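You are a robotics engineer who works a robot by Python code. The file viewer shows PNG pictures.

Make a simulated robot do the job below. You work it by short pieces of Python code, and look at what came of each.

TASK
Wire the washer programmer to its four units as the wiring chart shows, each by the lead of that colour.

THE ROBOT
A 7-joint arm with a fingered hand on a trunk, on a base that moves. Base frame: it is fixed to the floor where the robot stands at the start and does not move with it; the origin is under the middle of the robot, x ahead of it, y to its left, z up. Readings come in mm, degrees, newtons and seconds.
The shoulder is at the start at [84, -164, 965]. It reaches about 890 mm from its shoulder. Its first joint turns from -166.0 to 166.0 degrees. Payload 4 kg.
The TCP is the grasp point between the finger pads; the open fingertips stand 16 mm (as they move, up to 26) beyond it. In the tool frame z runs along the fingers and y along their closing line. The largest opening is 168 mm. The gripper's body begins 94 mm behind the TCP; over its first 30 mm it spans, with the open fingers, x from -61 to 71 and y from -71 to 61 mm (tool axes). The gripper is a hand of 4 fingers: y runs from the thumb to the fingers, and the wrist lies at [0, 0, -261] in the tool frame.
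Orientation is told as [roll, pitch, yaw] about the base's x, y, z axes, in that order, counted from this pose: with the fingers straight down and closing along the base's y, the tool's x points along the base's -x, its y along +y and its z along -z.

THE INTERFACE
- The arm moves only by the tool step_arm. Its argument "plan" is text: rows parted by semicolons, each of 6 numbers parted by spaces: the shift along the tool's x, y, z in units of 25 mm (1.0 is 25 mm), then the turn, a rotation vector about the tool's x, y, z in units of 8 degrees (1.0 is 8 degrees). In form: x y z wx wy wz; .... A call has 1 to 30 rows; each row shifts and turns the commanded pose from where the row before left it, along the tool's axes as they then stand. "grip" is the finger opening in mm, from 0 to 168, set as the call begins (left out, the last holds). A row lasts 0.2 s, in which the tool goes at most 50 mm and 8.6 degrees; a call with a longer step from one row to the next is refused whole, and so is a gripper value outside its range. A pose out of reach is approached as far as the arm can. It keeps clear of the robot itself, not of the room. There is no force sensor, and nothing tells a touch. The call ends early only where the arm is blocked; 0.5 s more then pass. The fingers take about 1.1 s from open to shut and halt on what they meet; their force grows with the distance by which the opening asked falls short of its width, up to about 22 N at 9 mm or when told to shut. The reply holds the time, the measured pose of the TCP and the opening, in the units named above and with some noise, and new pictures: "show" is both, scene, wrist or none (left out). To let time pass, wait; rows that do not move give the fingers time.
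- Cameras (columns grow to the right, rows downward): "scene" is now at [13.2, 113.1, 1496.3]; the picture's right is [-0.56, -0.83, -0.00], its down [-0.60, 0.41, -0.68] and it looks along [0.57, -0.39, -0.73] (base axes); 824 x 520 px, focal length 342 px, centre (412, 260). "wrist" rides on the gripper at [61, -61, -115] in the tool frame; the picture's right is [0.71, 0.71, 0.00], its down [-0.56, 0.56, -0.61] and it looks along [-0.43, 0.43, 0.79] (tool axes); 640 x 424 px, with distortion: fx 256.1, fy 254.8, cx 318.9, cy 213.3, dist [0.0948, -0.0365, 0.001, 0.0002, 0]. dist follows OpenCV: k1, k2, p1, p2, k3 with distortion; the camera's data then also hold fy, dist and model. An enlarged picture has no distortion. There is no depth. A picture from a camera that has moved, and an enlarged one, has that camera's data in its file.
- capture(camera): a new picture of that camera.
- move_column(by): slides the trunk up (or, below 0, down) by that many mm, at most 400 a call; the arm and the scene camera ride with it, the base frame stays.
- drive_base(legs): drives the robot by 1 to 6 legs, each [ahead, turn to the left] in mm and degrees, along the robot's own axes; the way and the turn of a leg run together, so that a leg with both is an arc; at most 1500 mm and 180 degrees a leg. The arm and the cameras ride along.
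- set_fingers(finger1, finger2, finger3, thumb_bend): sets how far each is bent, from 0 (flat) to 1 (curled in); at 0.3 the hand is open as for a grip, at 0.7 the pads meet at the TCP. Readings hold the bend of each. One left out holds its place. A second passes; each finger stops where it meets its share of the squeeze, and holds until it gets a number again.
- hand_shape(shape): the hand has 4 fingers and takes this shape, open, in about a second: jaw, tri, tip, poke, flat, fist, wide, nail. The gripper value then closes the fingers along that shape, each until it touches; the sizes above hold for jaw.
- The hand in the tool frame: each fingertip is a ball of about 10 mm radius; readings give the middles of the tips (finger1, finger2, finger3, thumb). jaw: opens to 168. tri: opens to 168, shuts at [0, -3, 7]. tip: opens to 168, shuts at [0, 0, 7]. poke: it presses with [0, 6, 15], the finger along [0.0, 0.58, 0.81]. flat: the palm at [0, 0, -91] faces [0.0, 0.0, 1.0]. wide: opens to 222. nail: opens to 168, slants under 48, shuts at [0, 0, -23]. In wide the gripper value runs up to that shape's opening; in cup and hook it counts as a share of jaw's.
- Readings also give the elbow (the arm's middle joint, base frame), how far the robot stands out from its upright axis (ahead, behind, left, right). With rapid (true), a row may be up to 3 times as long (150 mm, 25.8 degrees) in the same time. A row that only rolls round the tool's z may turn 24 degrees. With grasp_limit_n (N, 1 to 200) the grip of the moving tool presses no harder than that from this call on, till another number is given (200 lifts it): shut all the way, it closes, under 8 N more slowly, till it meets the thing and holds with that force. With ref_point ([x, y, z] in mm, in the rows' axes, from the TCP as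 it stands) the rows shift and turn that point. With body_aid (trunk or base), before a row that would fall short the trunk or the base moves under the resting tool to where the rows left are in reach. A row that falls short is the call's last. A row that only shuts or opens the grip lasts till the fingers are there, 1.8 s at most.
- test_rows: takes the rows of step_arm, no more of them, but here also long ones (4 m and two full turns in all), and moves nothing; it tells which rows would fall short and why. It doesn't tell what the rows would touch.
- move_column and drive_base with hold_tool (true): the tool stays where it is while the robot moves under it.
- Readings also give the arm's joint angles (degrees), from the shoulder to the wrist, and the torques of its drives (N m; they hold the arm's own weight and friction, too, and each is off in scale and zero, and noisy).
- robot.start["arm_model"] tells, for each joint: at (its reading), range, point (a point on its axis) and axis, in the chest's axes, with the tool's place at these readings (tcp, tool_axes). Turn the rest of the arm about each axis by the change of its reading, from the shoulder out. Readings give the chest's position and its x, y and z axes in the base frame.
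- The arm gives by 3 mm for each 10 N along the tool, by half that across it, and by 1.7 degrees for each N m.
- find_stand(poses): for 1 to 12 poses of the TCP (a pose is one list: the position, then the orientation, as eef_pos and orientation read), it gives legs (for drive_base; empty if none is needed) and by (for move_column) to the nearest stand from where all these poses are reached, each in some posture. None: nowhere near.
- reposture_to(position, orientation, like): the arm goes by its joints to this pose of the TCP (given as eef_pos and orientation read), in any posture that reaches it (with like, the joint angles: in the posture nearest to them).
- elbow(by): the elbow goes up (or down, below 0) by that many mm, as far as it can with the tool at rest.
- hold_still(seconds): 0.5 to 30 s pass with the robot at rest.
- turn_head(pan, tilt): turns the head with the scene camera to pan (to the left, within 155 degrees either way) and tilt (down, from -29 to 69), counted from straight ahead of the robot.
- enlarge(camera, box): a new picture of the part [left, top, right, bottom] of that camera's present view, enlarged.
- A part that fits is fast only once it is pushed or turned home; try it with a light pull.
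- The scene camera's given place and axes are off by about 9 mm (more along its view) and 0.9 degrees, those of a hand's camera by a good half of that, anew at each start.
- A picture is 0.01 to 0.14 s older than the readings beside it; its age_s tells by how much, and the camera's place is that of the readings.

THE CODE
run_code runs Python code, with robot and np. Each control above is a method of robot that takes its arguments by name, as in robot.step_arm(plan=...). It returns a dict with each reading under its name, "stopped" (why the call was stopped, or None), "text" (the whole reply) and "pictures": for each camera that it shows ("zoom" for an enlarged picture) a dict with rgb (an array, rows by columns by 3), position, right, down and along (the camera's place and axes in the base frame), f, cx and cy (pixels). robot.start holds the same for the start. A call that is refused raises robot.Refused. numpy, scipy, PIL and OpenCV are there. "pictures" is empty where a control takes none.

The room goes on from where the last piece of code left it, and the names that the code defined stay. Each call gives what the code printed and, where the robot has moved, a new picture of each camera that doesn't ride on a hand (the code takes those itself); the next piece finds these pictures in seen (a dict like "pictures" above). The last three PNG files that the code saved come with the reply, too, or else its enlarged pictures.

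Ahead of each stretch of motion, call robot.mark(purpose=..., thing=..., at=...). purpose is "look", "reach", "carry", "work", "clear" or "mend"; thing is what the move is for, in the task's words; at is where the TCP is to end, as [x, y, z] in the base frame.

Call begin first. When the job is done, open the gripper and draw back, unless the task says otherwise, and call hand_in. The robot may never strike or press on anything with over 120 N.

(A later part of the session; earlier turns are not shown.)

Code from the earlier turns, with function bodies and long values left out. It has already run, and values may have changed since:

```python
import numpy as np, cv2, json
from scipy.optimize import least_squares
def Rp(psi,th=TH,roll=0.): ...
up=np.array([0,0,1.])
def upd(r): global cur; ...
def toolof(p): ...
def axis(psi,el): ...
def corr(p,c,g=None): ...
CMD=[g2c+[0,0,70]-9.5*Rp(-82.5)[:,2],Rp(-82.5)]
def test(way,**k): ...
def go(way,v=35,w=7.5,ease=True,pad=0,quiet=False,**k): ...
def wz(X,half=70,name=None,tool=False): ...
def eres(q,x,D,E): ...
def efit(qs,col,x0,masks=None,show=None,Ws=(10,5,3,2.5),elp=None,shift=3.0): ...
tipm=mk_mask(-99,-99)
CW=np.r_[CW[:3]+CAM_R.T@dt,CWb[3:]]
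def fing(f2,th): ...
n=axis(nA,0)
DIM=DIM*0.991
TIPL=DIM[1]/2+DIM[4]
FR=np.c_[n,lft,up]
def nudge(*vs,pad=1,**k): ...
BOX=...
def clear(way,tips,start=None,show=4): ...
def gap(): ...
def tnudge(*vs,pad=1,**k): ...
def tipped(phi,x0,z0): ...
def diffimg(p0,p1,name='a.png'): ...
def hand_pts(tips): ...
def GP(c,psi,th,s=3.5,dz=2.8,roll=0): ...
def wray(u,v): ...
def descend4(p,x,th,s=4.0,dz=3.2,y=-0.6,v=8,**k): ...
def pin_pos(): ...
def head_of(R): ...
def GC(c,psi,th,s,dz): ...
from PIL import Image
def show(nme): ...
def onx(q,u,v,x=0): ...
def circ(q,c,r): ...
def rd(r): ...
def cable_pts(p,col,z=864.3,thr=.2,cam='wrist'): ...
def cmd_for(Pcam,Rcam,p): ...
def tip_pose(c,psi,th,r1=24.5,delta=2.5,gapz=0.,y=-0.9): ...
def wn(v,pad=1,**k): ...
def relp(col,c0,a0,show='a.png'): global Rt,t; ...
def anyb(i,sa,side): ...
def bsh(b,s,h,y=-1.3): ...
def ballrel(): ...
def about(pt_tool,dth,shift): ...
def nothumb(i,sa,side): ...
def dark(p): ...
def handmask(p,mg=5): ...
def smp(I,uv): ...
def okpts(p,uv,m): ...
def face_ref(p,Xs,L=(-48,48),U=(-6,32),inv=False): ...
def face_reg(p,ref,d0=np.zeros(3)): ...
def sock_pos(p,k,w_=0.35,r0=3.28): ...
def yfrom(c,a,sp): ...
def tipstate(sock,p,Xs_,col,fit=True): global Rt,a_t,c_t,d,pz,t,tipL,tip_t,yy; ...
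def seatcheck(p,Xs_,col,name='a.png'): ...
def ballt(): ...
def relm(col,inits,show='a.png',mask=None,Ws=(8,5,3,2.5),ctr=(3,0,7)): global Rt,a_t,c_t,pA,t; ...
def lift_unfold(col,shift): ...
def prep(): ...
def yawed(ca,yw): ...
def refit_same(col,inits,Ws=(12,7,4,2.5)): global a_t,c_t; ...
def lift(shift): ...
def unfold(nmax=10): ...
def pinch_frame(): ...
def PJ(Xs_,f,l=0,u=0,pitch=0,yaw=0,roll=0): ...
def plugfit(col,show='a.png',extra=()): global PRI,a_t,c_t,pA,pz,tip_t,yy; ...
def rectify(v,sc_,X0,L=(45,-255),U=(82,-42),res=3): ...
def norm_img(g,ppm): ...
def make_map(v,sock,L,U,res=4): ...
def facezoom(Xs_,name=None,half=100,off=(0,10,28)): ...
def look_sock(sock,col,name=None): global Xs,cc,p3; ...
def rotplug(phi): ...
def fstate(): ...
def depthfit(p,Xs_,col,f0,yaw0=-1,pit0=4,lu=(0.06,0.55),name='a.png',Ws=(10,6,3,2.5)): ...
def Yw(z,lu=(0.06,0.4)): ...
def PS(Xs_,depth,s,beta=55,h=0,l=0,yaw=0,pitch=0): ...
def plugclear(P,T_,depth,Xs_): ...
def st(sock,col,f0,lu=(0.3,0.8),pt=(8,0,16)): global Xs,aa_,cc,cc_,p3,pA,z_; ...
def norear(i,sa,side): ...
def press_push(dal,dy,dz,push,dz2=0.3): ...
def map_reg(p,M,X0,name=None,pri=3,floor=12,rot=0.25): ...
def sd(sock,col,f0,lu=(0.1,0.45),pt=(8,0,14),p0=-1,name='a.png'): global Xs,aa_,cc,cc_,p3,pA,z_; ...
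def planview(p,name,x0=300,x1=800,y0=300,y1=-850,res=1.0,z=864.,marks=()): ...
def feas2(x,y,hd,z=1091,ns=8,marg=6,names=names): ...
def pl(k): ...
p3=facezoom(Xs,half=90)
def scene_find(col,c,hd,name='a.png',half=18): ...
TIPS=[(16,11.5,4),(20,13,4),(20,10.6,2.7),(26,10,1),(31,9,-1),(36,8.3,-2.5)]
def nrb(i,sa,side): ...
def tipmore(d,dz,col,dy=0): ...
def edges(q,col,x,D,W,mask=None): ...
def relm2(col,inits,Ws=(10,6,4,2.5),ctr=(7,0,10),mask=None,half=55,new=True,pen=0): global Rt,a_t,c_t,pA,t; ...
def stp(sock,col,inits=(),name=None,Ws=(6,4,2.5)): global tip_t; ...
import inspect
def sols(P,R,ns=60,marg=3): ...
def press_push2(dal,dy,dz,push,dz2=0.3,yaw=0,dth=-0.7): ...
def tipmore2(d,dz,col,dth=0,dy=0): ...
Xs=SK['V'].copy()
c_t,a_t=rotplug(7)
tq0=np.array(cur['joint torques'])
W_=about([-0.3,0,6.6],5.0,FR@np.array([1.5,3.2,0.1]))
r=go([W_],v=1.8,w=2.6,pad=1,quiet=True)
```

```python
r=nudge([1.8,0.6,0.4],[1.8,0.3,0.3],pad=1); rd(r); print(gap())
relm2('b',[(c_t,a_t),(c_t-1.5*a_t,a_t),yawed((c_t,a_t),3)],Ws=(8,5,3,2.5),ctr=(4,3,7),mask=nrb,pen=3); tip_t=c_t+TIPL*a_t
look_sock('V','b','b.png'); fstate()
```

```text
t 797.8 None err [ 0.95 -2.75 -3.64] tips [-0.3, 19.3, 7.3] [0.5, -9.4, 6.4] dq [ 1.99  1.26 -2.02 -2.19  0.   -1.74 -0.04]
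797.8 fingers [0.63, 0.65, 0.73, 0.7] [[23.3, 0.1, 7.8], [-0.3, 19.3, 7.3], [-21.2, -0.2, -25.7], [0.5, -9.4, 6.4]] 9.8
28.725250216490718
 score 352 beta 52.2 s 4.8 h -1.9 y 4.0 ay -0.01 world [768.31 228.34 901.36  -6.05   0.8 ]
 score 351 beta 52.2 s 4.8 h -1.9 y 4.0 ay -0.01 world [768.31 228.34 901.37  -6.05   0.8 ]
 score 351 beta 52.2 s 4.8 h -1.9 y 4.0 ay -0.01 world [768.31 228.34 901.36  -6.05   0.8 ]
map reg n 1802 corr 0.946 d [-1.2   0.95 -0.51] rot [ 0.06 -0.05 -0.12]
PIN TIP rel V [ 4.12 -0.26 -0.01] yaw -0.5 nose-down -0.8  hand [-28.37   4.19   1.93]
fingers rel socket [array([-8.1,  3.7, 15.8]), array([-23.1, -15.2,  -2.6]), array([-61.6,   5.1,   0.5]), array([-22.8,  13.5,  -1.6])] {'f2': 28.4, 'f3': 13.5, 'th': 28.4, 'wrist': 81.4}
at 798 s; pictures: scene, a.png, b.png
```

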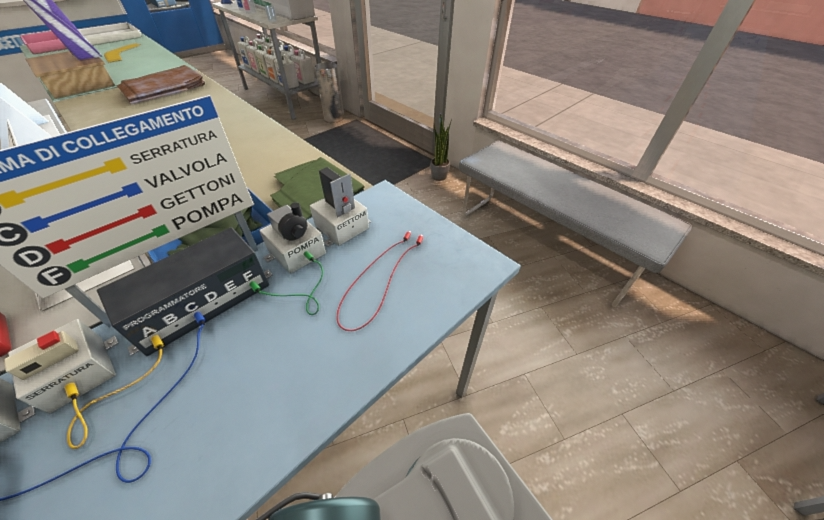

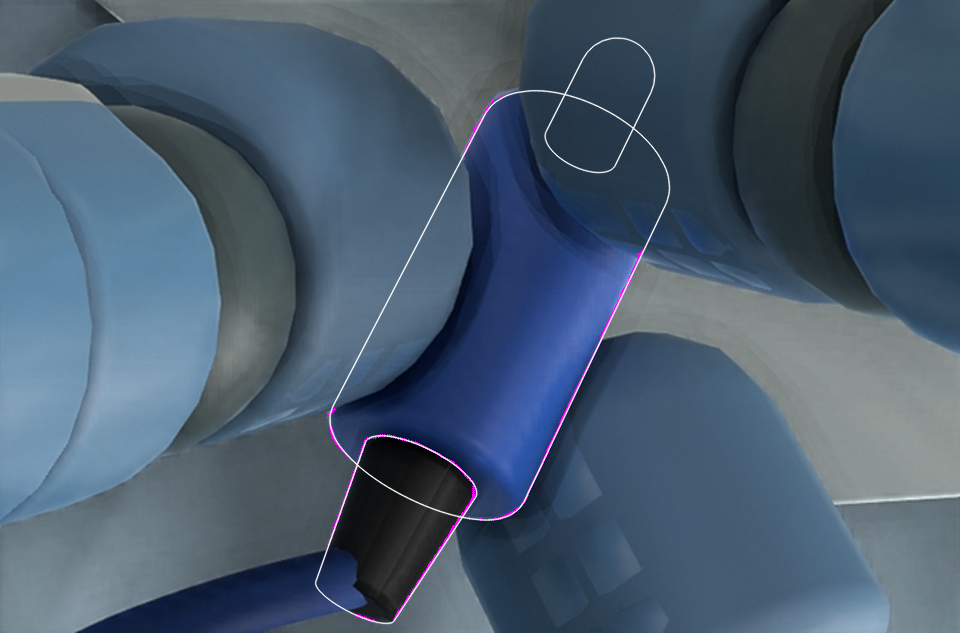

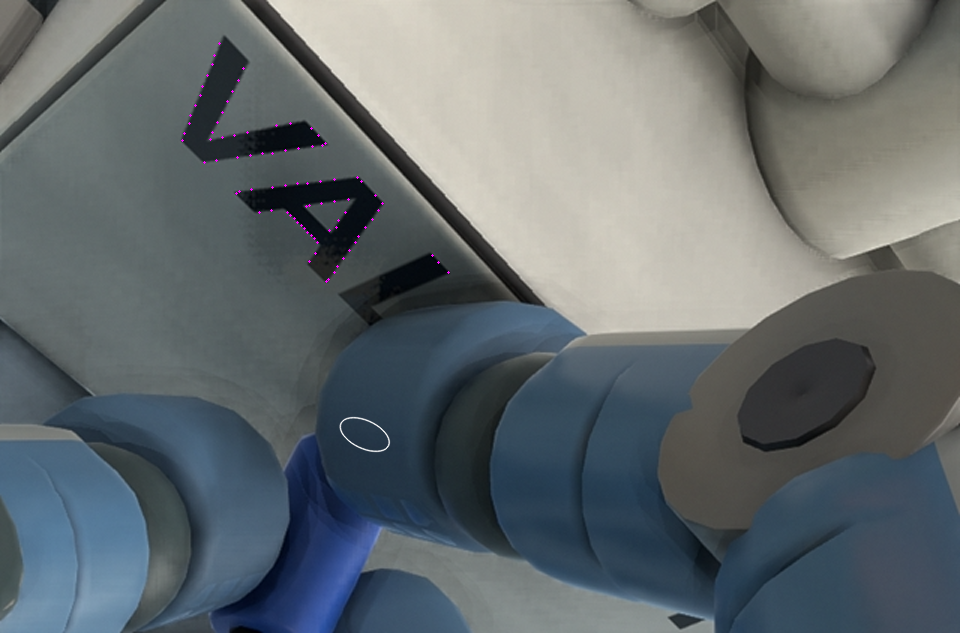

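```python
t,Rt=toolof(p3); p3_=p3; C0=CMD[0].copy()
r=nudge([-2.6,0,-0.4],pad=0)
r=upd(robot.set_fingers(finger1=0.63,finger2=0.638,thumb_bend=0.655)); rd(r)
free=np.array([3.6,-2.6,-2.6]); loaded=np.array([0.95,-2.75,-3.64])
def cmd_free(P):   # command that gives camera-frame pose P once the load is off
    return (C0+(P[0]-t)+FR@(loaded-free),P[1]@Rt.T@CMD[1])
W1=cmd_free((t+FR@[-5,-1.5,0.3],Rt)); W2=cmd_free(PS(Xs,4.0,19.5,50,h=-0.3,l=0.0))
r=go([W1,W2],v=6,w=3,pad=1,quiet=True); rd(r)
tq0=np.array(cur['joint torques'])
sd('V','b',4.0,p0=-2)
```

```text
t 798.3 None err [ 3.26 -2.88 -3.14] tips [-0.3, 19.3, 7.3] [0.5, -9.4, 6.4] dq [ 0.25  0.95 -1.81 -1.29 -0.16 -1.34 -0.02]
799.5 fingers [0.63, 0.63, 0.73, 0.65] [[24.7, 0.5, 7.0], [-0.3, 22.6, 8.0], [-21.2, -0.2, -25.7], [0.4, -18.7, 6.1]] 16.5
800.7 fingers [0.63, 0.63, 0.73, 0.65] [[24.2, -0.1, 6.3], [0.1, 23.6, 7.0], [-21.2, -0.2, -25.7], [0.3, -20.4, 7.0]] 16.7
map reg n 2388 corr 0.976 d [1.53 0.88 1.01] rot [ 0.15 -0.02  0.05]
fingers rel socket [array([-22.6,   0.9,  17.6]), array([-37.2, -22.8,  -1.5]), array([-76.2,   0.8,   2.9]), array([-37.4,  21.2,  -1.2])] {'f2': 30.2, 'f3': 18.3, 'th': 30.2, 'wrist': 87.7}
score 371 depth 4.01 yaw -1.9 nose-down -5.6 [-0.27  0.  ] in tool [12.13  0.32 22.06] [0.71 0.04 0.7 ] hand [-42.85   0.75   2.94]
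dq [0. 0. 0. 0. 0. 0. 0.] err [ 3.63 -2.25 -3.37]
at 801 s; pictures: scene, a.png
```

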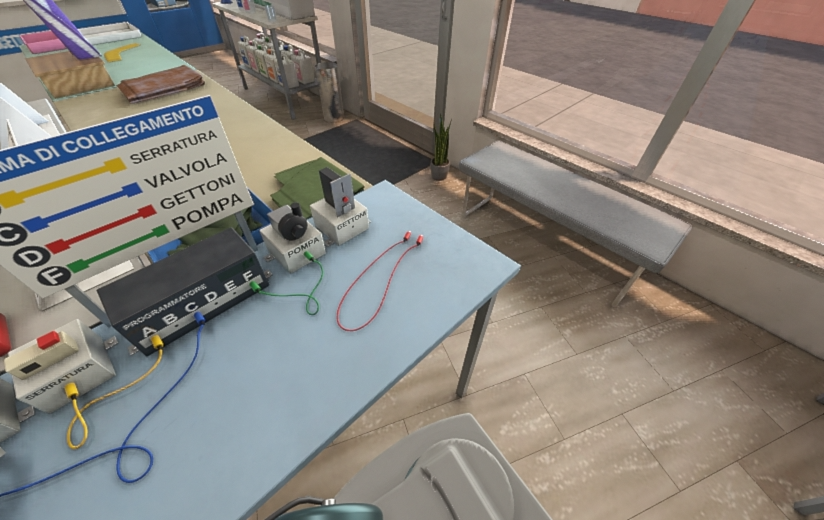

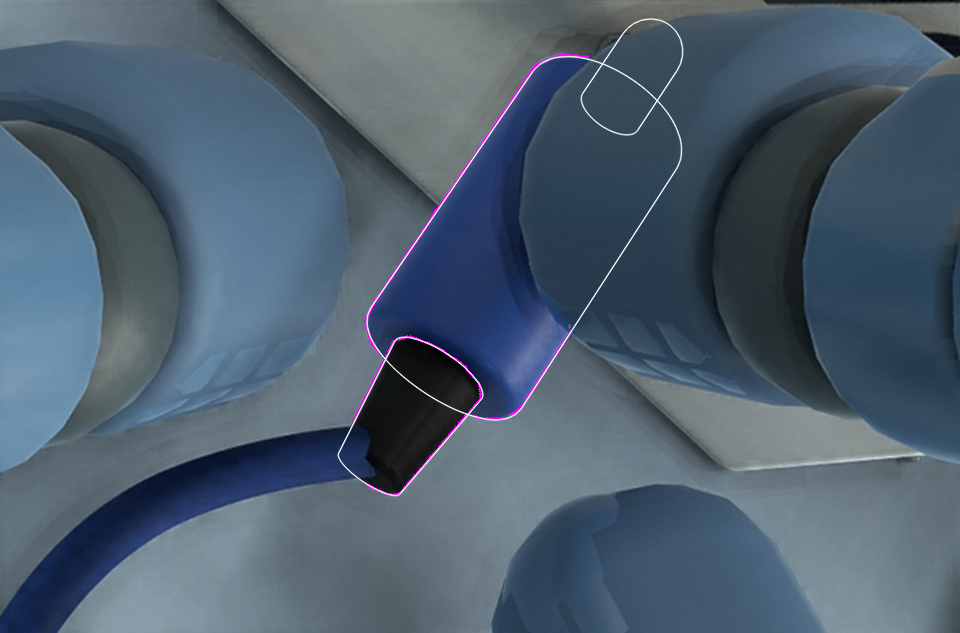

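```python
nudge((0.0,0.2,-2.5),pad=1)
fing(0.712,0.708)
sd('V','b',4.0,p0=-5)
```

```text
t 801.2 None err [ 3.68 -1.94 -3.07] tips [0.1, 23.6, 7.0] [0.3, -20.4, 7.0] dq [ 0.21 -0.05  0.39  0.4   0.11 -0.19  0.06]
bend [0.63, 0.68, 0.73, 0.7] [ 0.3 12.9  9.2] [  0.4 -11.5   7.6] dist 24.5 dq [-0.07 -0.01 -0.27 -0.27 -0.03 -0.42 -0.01] None
map reg n 2488 corr 0.972 d [ 0.57 -1.63 -0.93] rot [ 0.09 -0.06 -0.  ]
fingers rel socket [array([-23. ,   0.9,  16. ]), array([-35.9, -12.1,  -4.3]), array([-76.6,   0.7,   1.4]), array([-37.3,  12.3,  -3.2])] {'f2': 27.6, 'f3': 16.0, 'th': 27.7, 'wrist': 85.4}
score 186 depth 4.00 yaw -1.8 nose-down -5.7 [-0.27  0.  ] in tool [13.67  0.36 21.38] [0.71 0.04 0.7 ] hand [-43.3    0.71   1.36]
dq [-0.07 -0.01 -0.27 -0.27 -0.03 -0.42 -0.01] err [ 2.99 -3.12 -3.37]
at 803 s; pictures: scene, a.png
```

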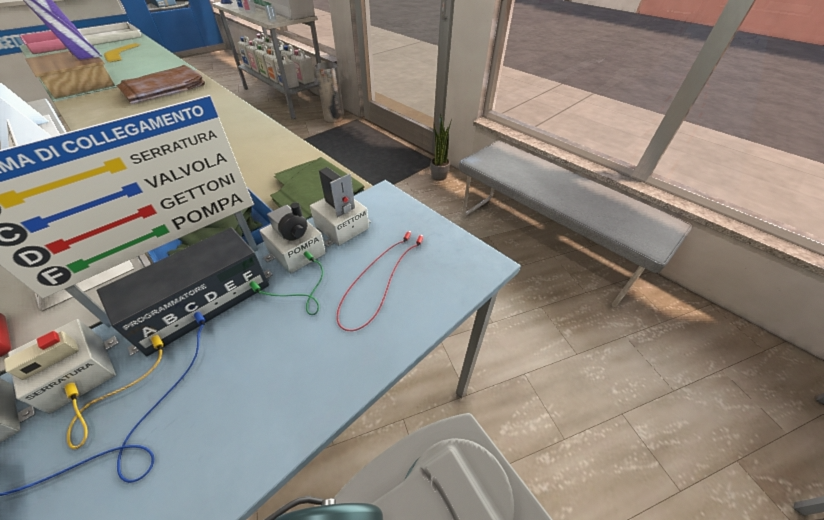

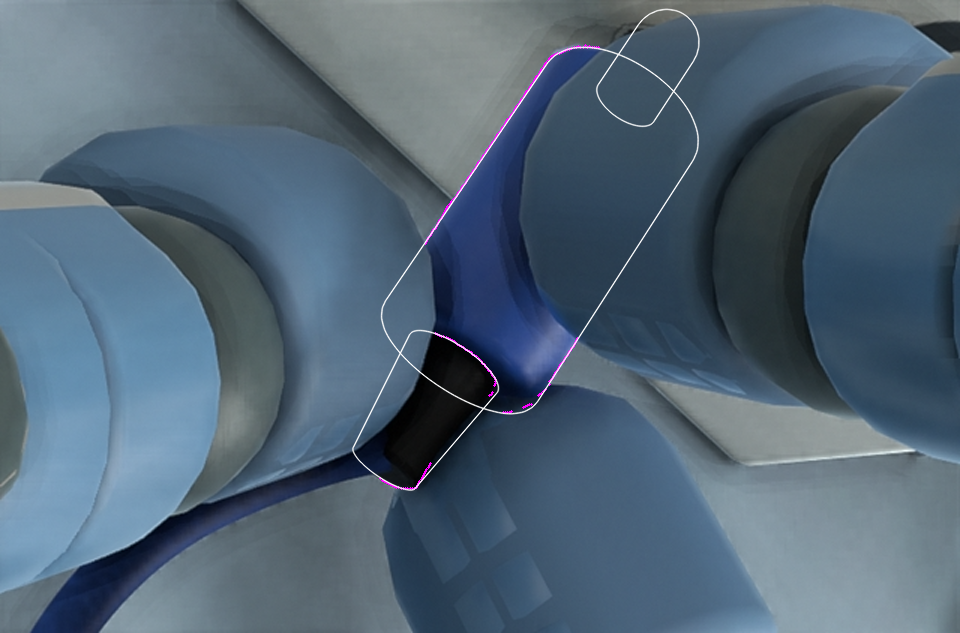

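```python
nudge((2.5,-0.2,1.8),(3.2,-0.3,1.6),(3.3,-0.2,1.0),pad=1)
sd('V','b',6.5)
```

```text
t 803.7 None err [-3.07 -1.63 -2.27] tips [0.8, 13.2, 7.7] [-0.4, -7.7, 5.6] dq [ 4.55  2.27 -1.37 -2.76  0.21 -2.29 -0.12]
map reg n 2284 corr 0.974 d [-1.44  0.39  1.13] rot [ 0.13 -0.02 -0.02]
fingers rel socket [array([-20.4,   1.7,  20.3]), array([-34.3, -11.7,   1.4]), array([-74.1,   1.5,   6. ]), array([-36.8,   9.2,   1.9])] {'f2': 33.2, 'f3': 21.8, 'th': 33.2, 'wrist': 91.3}
score 128 depth 5.48 yaw 0.3 nose-down 1.1 [-0.21  0.  ] in tool [11.65  1.83 21.56] [ 0.63 -0.    0.78] hand [-40.77   1.45   5.76]
dq [ 4.55  2.27 -1.37 -2.76  0.21 -2.29 -0.12] err [-3.07 -1.63 -2.27]
at 804 s; pictures: scene, a.png
```

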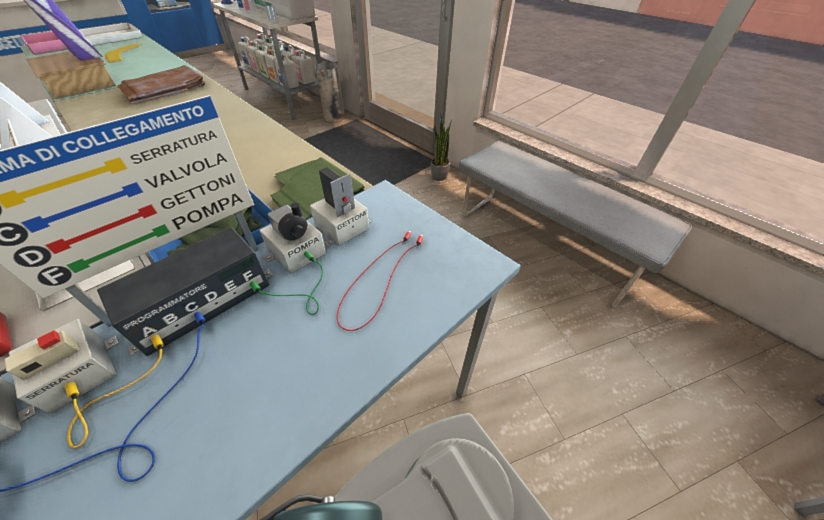

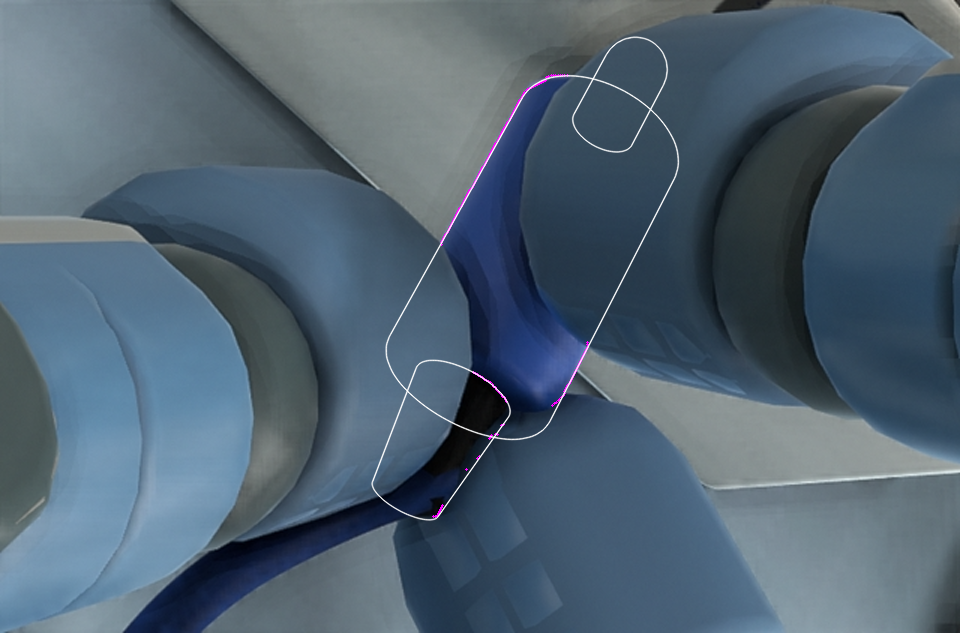

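```python
nudge((2.4,0.1,-0.5),(2.4,0.1,-0.2),(2.2,0,0),pad=1)
sd('V','b',8.5,p0=0)
```

```text
t 805.0 None err [-4.17 -3.66 -3.67] tips [0.0, 10.0, 5.6] [0.4, -13.2, 6.7] dq [ 4.08  2.59 -4.43 -5.12 -0.53 -4.23 -0.05]
map reg n 2120 corr 0.952 d [ 0.78 -0.93 -1.61] rot [ 0.16 -0.2   0.04]
fingers rel socket [array([-14.3,  -0.1,  18.3]), array([-30.4, -10.3,   0.2]), array([-68. ,  -0.2,   4.2]), array([-29.4,  12.9,  -0.2])] {'f2': 29.6, 'f3': 18.5, 'th': 29.6, 'wrist': 88.2}
score 158 depth 9.62 yaw -1.0 nose-down -0.6 [-0.32 -0.01] in tool [11.48 -0.42 19.24] [0.65 0.02 0.76] hand [-34.71  -0.32   3.83]
dq [ 4.08  2.59 -4.43 -5.12 -0.53 -4.23 -0.05] err [-4.17 -3.66 -3.67]
at 805 s; pictures: scene, a.png
```

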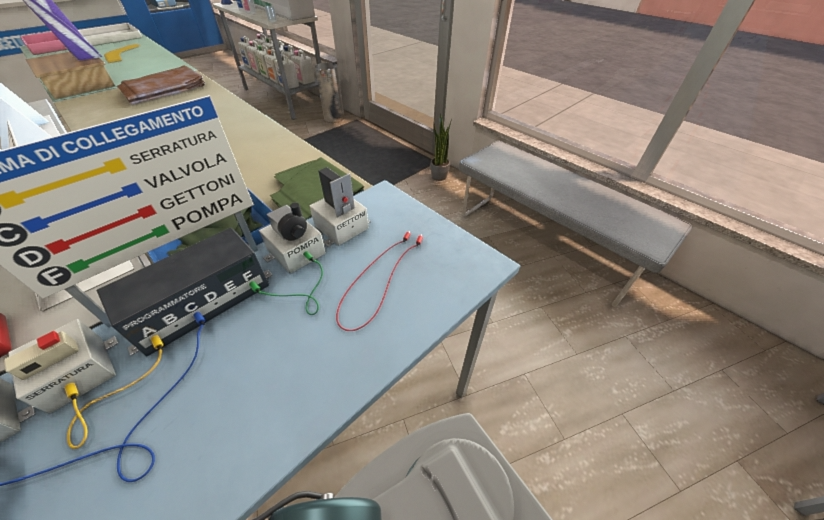

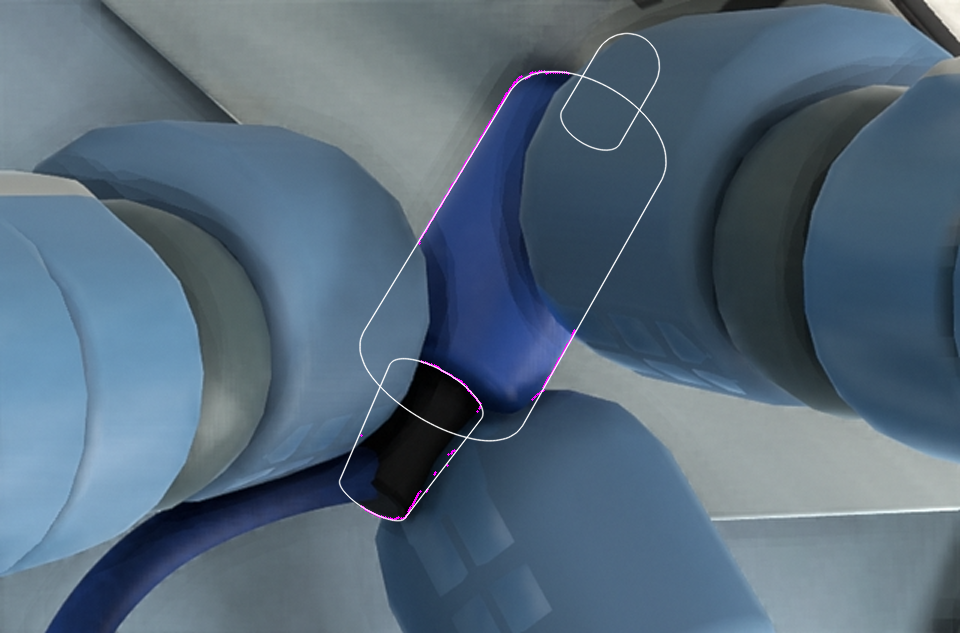

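```python
nudge((-4,0.1,-0.6),(-4,0.1,-0.5),(-3.5,0,-0.2),pad=1)
sd('V','b',9.0,p0=0)
```

```text
t 805.9 None err [ 5.8  -2.51 -1.77] tips [0.0, 11.1, 6.9] [-0.3, -10.1, 7.5] dq [-2.4  -1.98  0.38 -0.14 -0.78 -0.25  0.06]
map reg n 2185 corr 0.964 d [-0.19  1.16  0.41] rot [ 0.15 -0.08 -0.01]
fingers rel socket [array([-16.1,   0.2,  18.2]), array([-31. , -11. ,  -0.9]), array([-69.6,   0.3,   3.5]), array([-30.7,  10.2,  -1.4])] {'f2': 29.7, 'f3': 17.9, 'th': 29.8, 'wrist': 87.2}
score 148 depth 9.77 yaw -0.9 nose-down -1.4 [-0.31 -0.  ] in tool [12.37 -0.02 20.73] [0.65 0.02 0.76] hand [-36.32   0.1    3.53]
dq [-2.4  -1.98  0.38 -0.14 -0.78 -0.25  0.06] err [ 5.8  -2.51 -1.77]
at 806 s; pictures: scene, a.png
```

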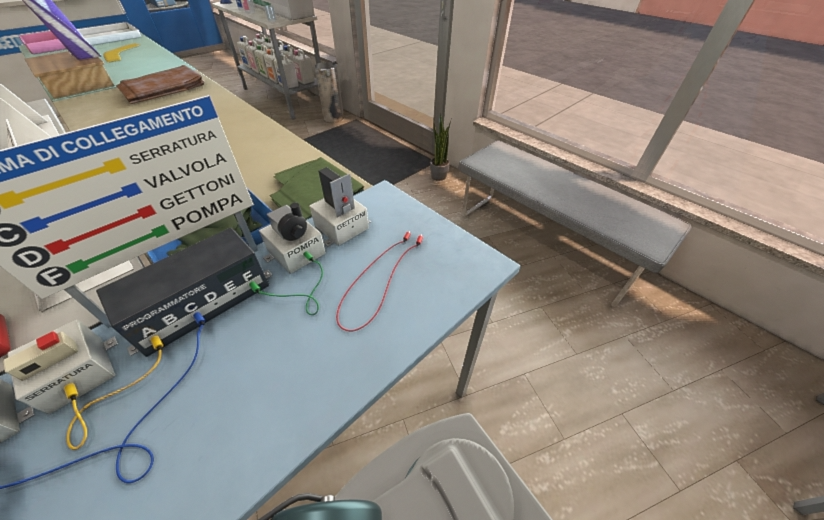

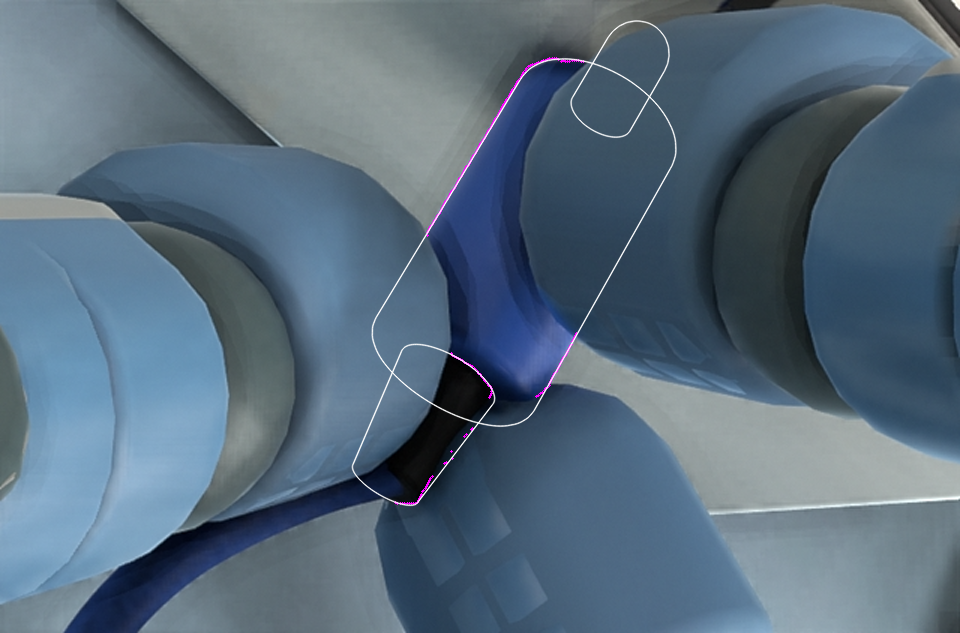

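```python
robot.mark(purpose='clear',thing='blue lead plug in the VALVOLA socket',at=[float(v) for v in CMD[0]-40*n+25*up])
r=upd(robot.set_fingers(finger1=0.60,finger2=0.60,thumb_bend=0.62)); rd(r)
sd('V','b',9.0,p0=0)
cr1,hr1=scene_find('r',[597,-672,868.4],-74,name='b.png',half=16)
cr2,hr2=scene_find('r',[558,-683,868.4],-72,name='c.png',half=16)
```

```text
807.2 fingers [0.6, 0.62, 0.73, 0.61] [[30.6, 0.8, 6.2], [0.5, 26.4, 5.9], [-21.2, -0.2, -25.7], [-0.2, -26.8, 5.9]] 25.3
map reg n 1968 corr 0.955 d [-0.57 -1.17  0.46] rot [ 0.11 -0.05  0.04]
fingers rel socket [array([-13.3,   0.6,  22.3]), array([-32.6, -25.1,  -0.8]), array([-70.9,   1.3,   2.7]), array([-33.3,  28.1,  -1.2])] {'f2': 29.3, 'f3': 17.6, 'th': 29.4, 'wrist': 87.0}
score 390 depth 9.37 yaw -1.4 nose-down -1.4 [-0.31  0.  ] in tool [13.66  1.12 20.79] [0.66 0.03 0.75] hand [-37.58   1.3    2.64]
dq [ 0.    0.27  0.06  0.37  0.11 -0.05  0.01] err [ 4.99 -1.48 -3.37]
r on table [ 595.26 -668.11  867.7 ] heading -70.6 fit z 868.9
r on table [ 558.08 -679.06  867.7 ] heading -66.1 fit z 869.7
at 807 s; pictures: scene, a.png, b.png, c.png
```

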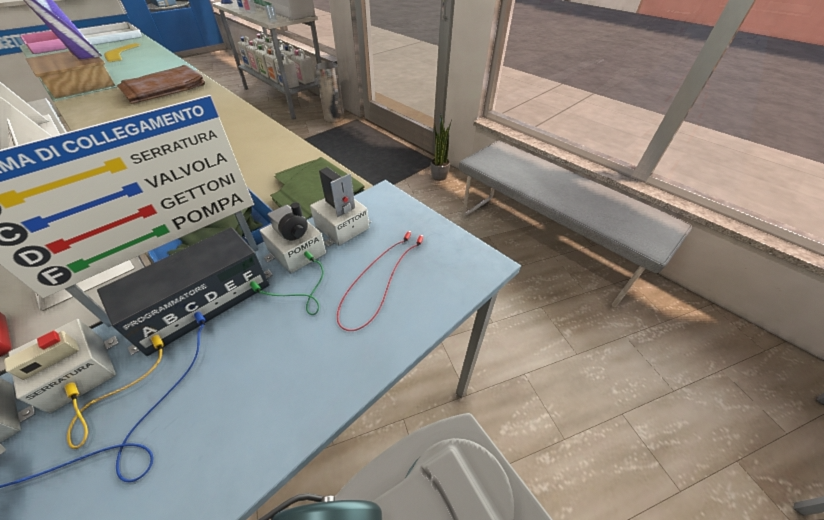

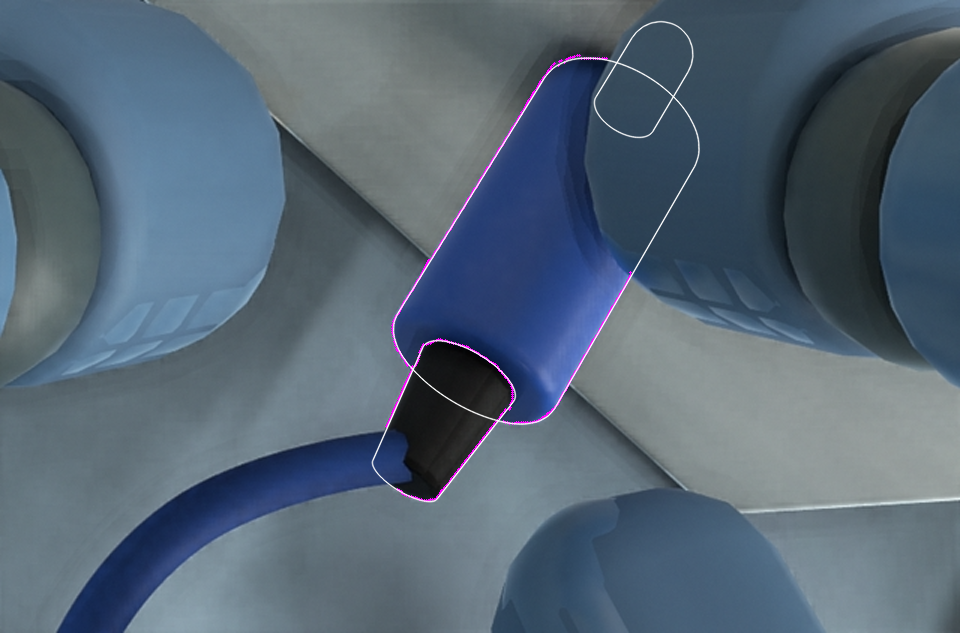

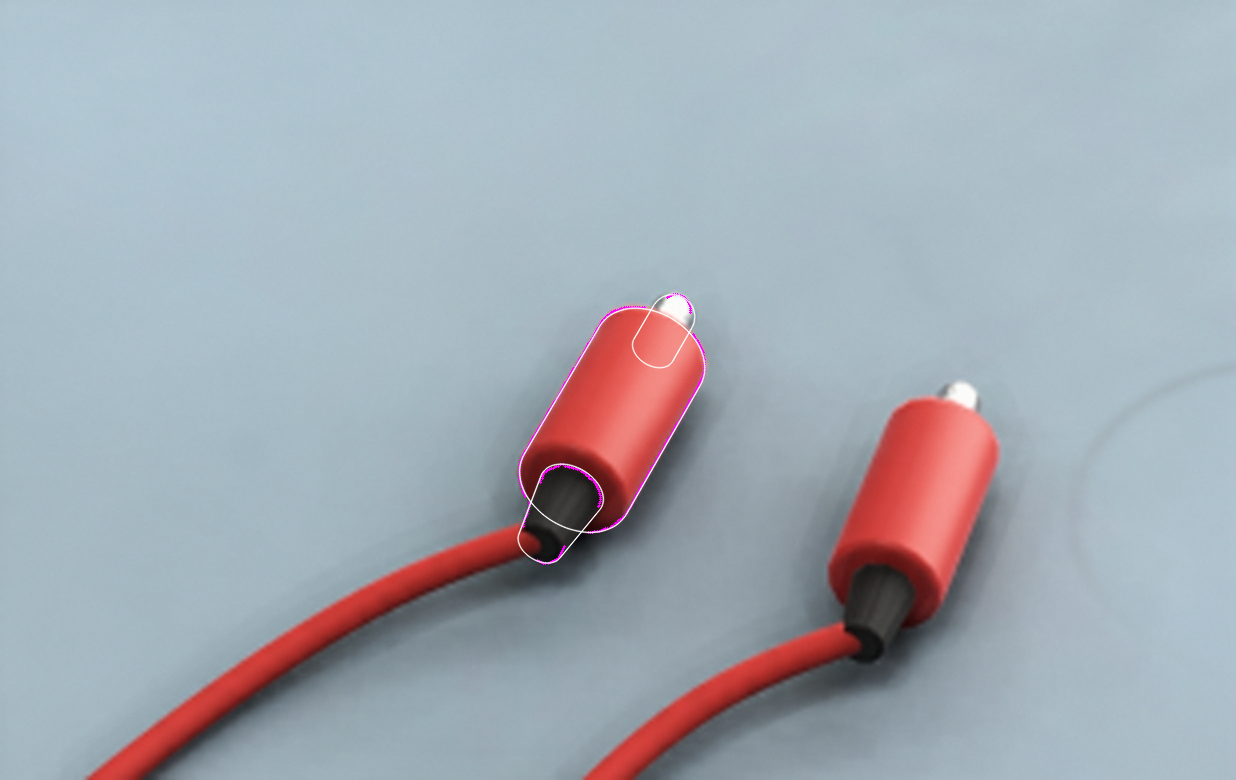

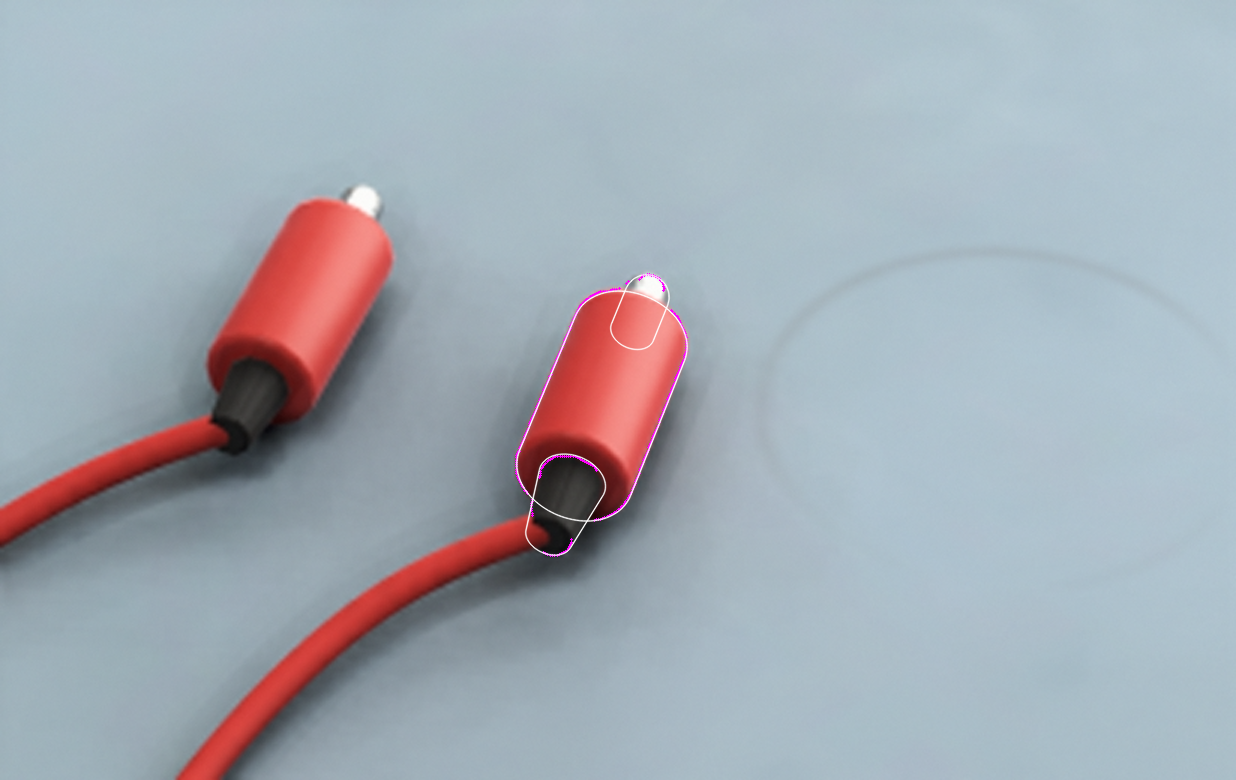

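```python
Hv=tip_pose(cr1+[0,0,1.2],hr1,19.3,r1=23.6,delta=2.7,gapz=20)
way=[(CMD[0]-30*n+22*up,CMD[1]),(np.array([650.,170,985]),Rp(-8,42)),(np.array([580.,-100,1010]),Rp(-22,31)),(np.array([565.,-400,1000]),Rp(-48,23)),(np.array([580.,-600,950]),Rp(-66,19.5)),(Hv[0]+[-3,8,18],Hv[1]),Hv]
test(way,v=46,w=8.3); clear(way,(30,27,-1,27)); print(Hv[0]); print(BOX)
```

```text
23 rows: every row is in reach
fingertips at the last pose, as now bent (base frame): [[598.0, -685.0, 905.0], [564.0, -667.0, 896.0], [579.0, -629.0, 919.0], [614.0, -649.0, 896.0]]
clear: [(13.5, 'V', 'f1tip', 0.01), (20.6, 'V', 'f1', 0.01), (26.5, 'table', 'f2tip', 1.0), (29.7, 'coil', 'f1tip', 0.01)]
[ 589.73 -655.12  903.91]
[('prog', 'F', (0, 115), (-34, 245), (-40, 79)), ('P', 'P', (0, 95), (-58, 58), (-40, 39)), ('G', 'G', (0, 95), (-58, 58), (-40, 39)), ('S', 'S', (0, 95), (-58, 58), (-40, 39)), ('V', 'V', (0, 95), (-58, 58), (-40, 39)), ('pump', 'P', (18, 100), (-40, 36), (39, 110)), ('inlet', 'P', (-2, 20), (-14, 14), (59, 87)), ('coin', 'G', (15, 70), (-31, 31), (39, 152)), ('coil', 'V', (15, 75), (-40, 40), (39, 104)), ('lock', 'S', (10, 80), (-40, 40), (39, 88)), ('chart', 'D', (115, 140), (-140, 300), (90, 420))]
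at 807 s; pictures: scene
```

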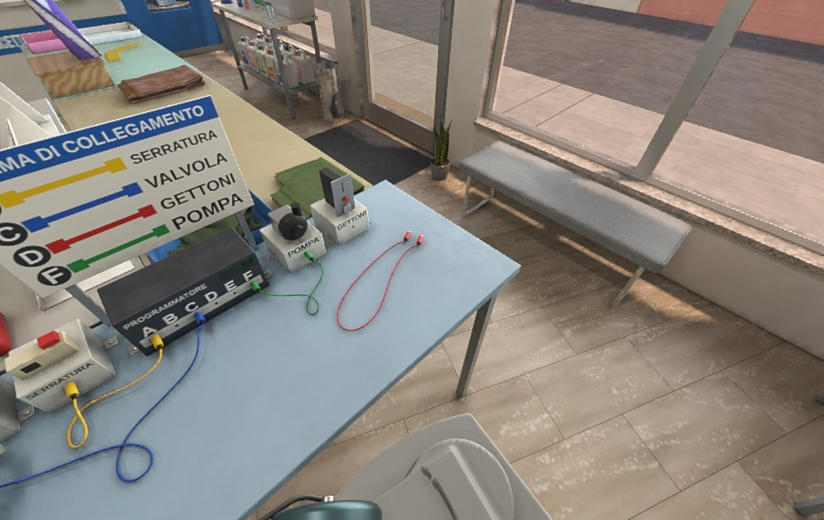

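```python
robot.mark(purpose='reach',thing='first plug of the red lead',at=[float(v) for v in Hv[0]])
go(way,v=46,w=8.3,pad=1)
col='r'; c=cr1; hd=hr1
p=wz(c+[0,0,2],60); x=efit([corr(p,CW)],col,np.r_[c+[0,0,1.5],hd,0],[tipm],Ws=(36,24,14,8,4,2.5),elp=(0,.05),show=['a.png']); print(x)
```

```text
t 812.4 err [-0.33 -3.08 -2.31] [ 0.    0.6  -0.79] q [-25.7, 62.8, 40.6, 80.7, 8.6, 40.4, 101.9] 
 bend [0.6, 0.6, 0.73, 0.61] tips [0.7, 30.2, 6.9] [-0.2, -26.8, 5.9] chest z 1089.8
efit [ 598.39 -666.25  871.1   -70.64    0.82] sd [0.04 0.01 0.1  0.09 0.2 ] res 0.16 [[282, 33, 80]]
[ 598.39 -666.25  871.1   -70.64    0.82]
at 812 s; pictures: scene, a.png
```

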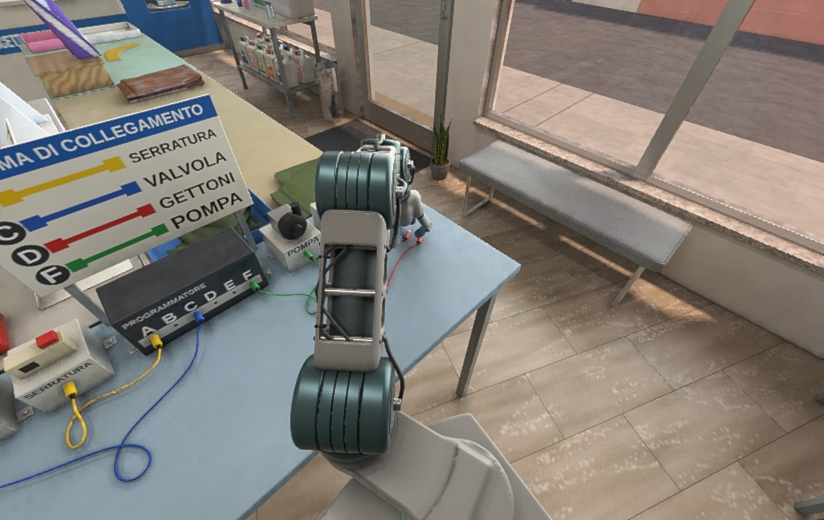

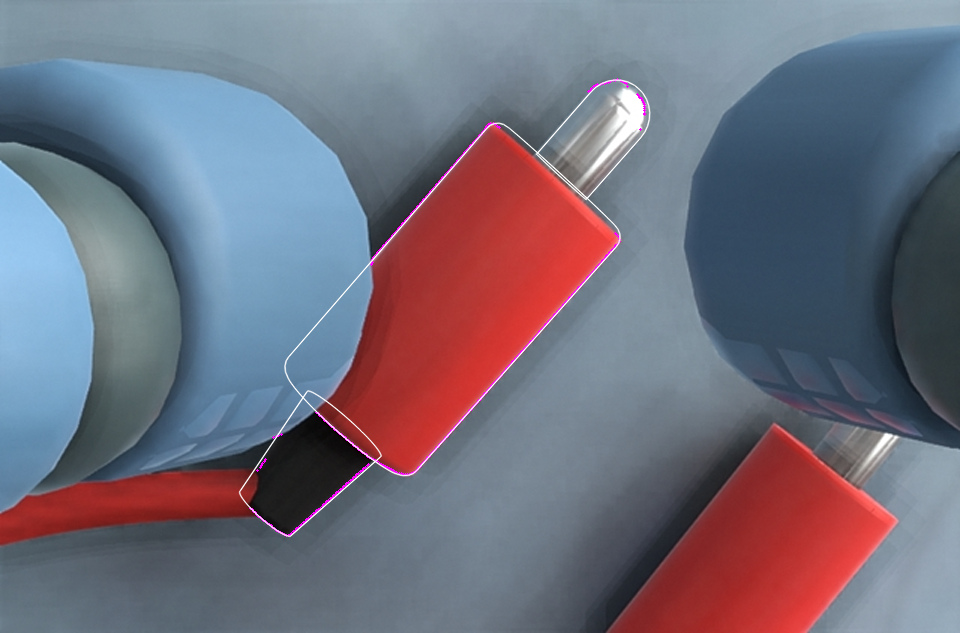

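```python
q=corr(p,CW); E=edges(q,'r',x,DIM,4,tipm)
def f_(y):
    r_=eres(q,np.r_[y[:4],0],DIM,E); r_[:len(E[0])]-=y[4]; return r_
s=least_squares(f_,np.r_[x[:4],0],loss='cauchy',f_scale=.4); print(s.x,np.sqrt(np.diag(np.linalg.pinv(s.jac.T@s.jac)))*.3)
print(cur['eef_pos'],toolof(p)[0],CMD[0])
Image.fromarray(np.asarray(p['rgb']).astype(np.uint8)).crop((300,50,460,190)).resize((1120,980),Image.BICUBIC).save('b.png')
sc=q['f']/((x[:3]-q['position'])@q['along']); print('px per mm',sc, 'dist',np.linalg.norm(x[:3]-q['position']))
```

```text
[ 597.93 -666.24  869.92  -70.93    0.52] [0.04 0.01 0.1  0.02 0.04]
[589.4, -658.2, 901.6] [ 589.39 -657.7   902.09] [ 589.73 -655.12  903.91]
px per mm 8.280045073947838 dist 167.88993903351596
at 812 s; pictures: b.png
```

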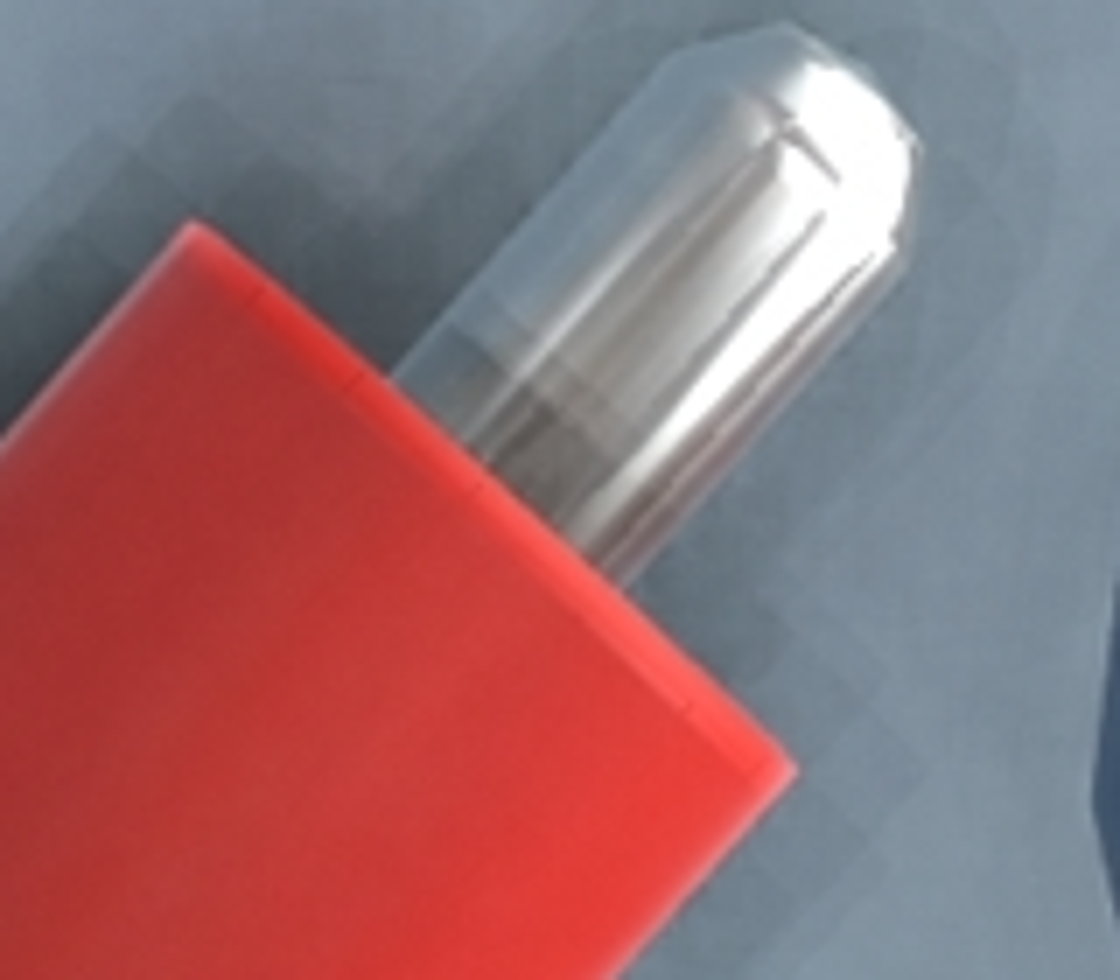

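```python
src_=inspect.getsource(edges).replace("pt=P[m]+e*N[m]","pt=P[m]+(e-(0.4 if (col=='r' and i==0) else 0))*N[m]"); exec(src_)
x=efit([corr(p,CW)],col,x,[tipm],Ws=(4,2.5),elp=(0,.05))
r=upd(robot.set_fingers(finger1=0.638,finger2=0.668,thumb_bend=0.668)); rd(r)
xc=np.r_[x[:2],x[2]]
go([cmd_for(*tip_pose(xc,x[3],19.3,r1=23.6,delta=2.9,gapz=1.8,y=-0.6),p)],v=6,pad=1)
relm2(col,[bsh(19,s,h,-0.6) for s in (10,12,14) for h in (8.5,10)],Ws=(14,8,4,2.5)); ballt(); rd(cur); print(cur['eef_pos'],CMD[0])
```

```text
efit [ 598.01 -666.23  870.15  -70.94   -0.  ] sd [0.04 0.01 0.1  0.04 0.02] res 0.14 [[285, 37, 76]]
813.2 fingers [0.63, 0.65, 0.73, 0.66] [[24.0, -0.1, 6.6], [0.0, 19.5, 6.8], [-21.2, -0.2, -25.7], [0.1, -17.9, 6.1]] 15.3
t 814.5 err [-2.82 -1.86 -2.38] [-0.23  0.54 -0.61] q [-26.6, 63.8, 41.5, 82.4, 7.4, 37.3, 102.6] 
 bend [0.63, 0.66, 0.73, 0.66] tips [-0.4, 18.6, 6.9] [0.1, -17.9, 6.1] chest z 1089.8
 score 330 beta 19.0 s 12.4 h 10.5 y -1.5 ay 0.00 world [ 597.5  -666.29  870.23  -70.84    0.45]
 score 330 beta 19.0 s 12.4 h 10.5 y -1.5 ay 0.00 world [ 597.49 -666.29  870.23  -70.84    0.44]
 score 330 beta 19.0 s 12.4 h 10.5 y -1.5 ay 0.00 world [ 597.5  -666.29  870.23  -70.84    0.44]
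lean 19.5 ball: along 10.0 up 18.8 | pinch: along -12.5 up 10.4 | plug y -1.5
814.5 fingers [0.63, 0.66, 0.73, 0.66] [[24.0, -0.1, 6.6], [-0.4, 18.6, 6.9], [-21.2, -0.2, -25.7], [0.1, -17.9, 6.1]] 15.2
[590.3, -652.2, 886.4] [ 593.12 -650.34  888.78]
at 814 s; pictures: scene, a.png
```

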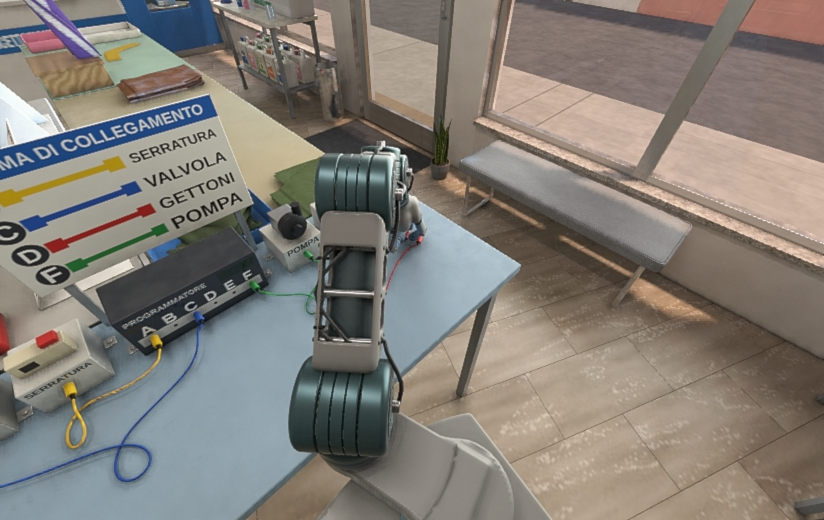

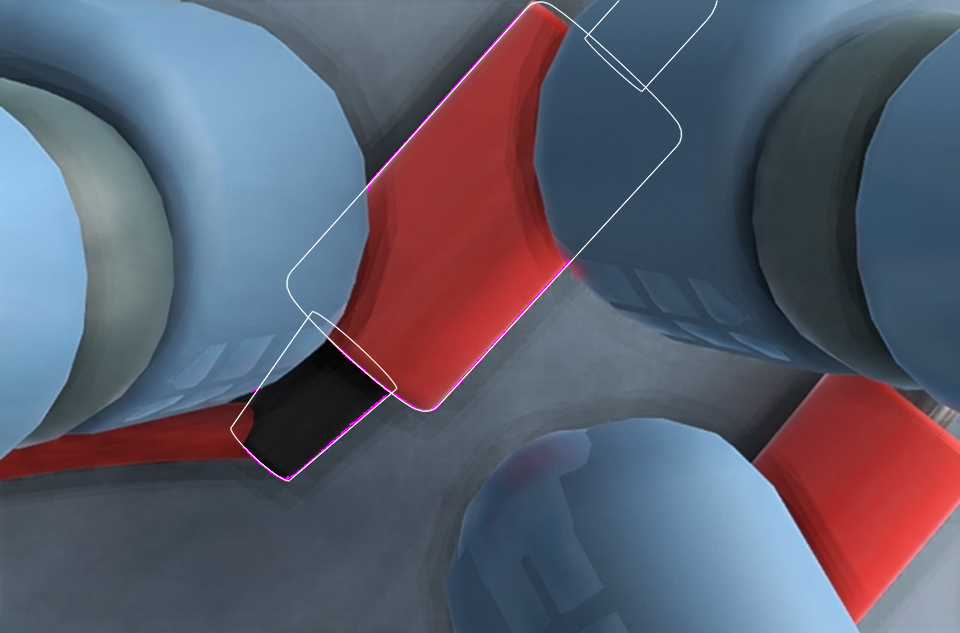

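```python
hd=-70.8; a_=axis(hd,0); l_=np.cross(up,a_); tq0=np.array(cur['joint torques'])
press_push2(0.7,-0.8,7.3,3.3,dz2=0.3,yaw=0,dth=-0.3)
relm2('r',[bsh(b,s,h,-0.5) for b,s,h in TIPS+[(28,8.5,0.5),(24,7,2)]],Ws=(14,8,4,2.5),mask=nrb); ballt(); print(cur['eef_pos'],CMD[0])
```

```text
816.3 fingers [0.64, 0.66, 0.73, 0.66] [[22.3, -0.2, 5.8], [-0.4, 18.6, 6.9], [-21.2, -0.2, -25.7], [0.1, -17.9, 6.1]] 13.0
None dq [ 0.58  0.09  2.22  1.25 -0.02  0.41  0.01] err [-3.09 -2.05 -1.31]
 score 317 beta 21.6 s 9.1 h 4.0 y -0.7 ay 0.00 world [ 596.44 -665.59  870.84  -70.66   -2.33]
 score 316 beta 21.8 s 9.1 h 4.1 y -0.7 ay 0.00 world [ 596.37 -665.58  870.68  -70.76   -2.46]
 score 316 beta 21.8 s 9.1 h 4.1 y -0.7 ay 0.00 world [ 596.37 -665.57  870.67  -70.75   -2.49]
lean 19.3 ball: along 11.7 up 12.8 | pinch: along -9.0 up 4.3 | plug y -0.7
[592.1, -655.9, 880.0] [ 595.19 -653.85  881.31]
at 816 s; pictures: scene, a.png
```

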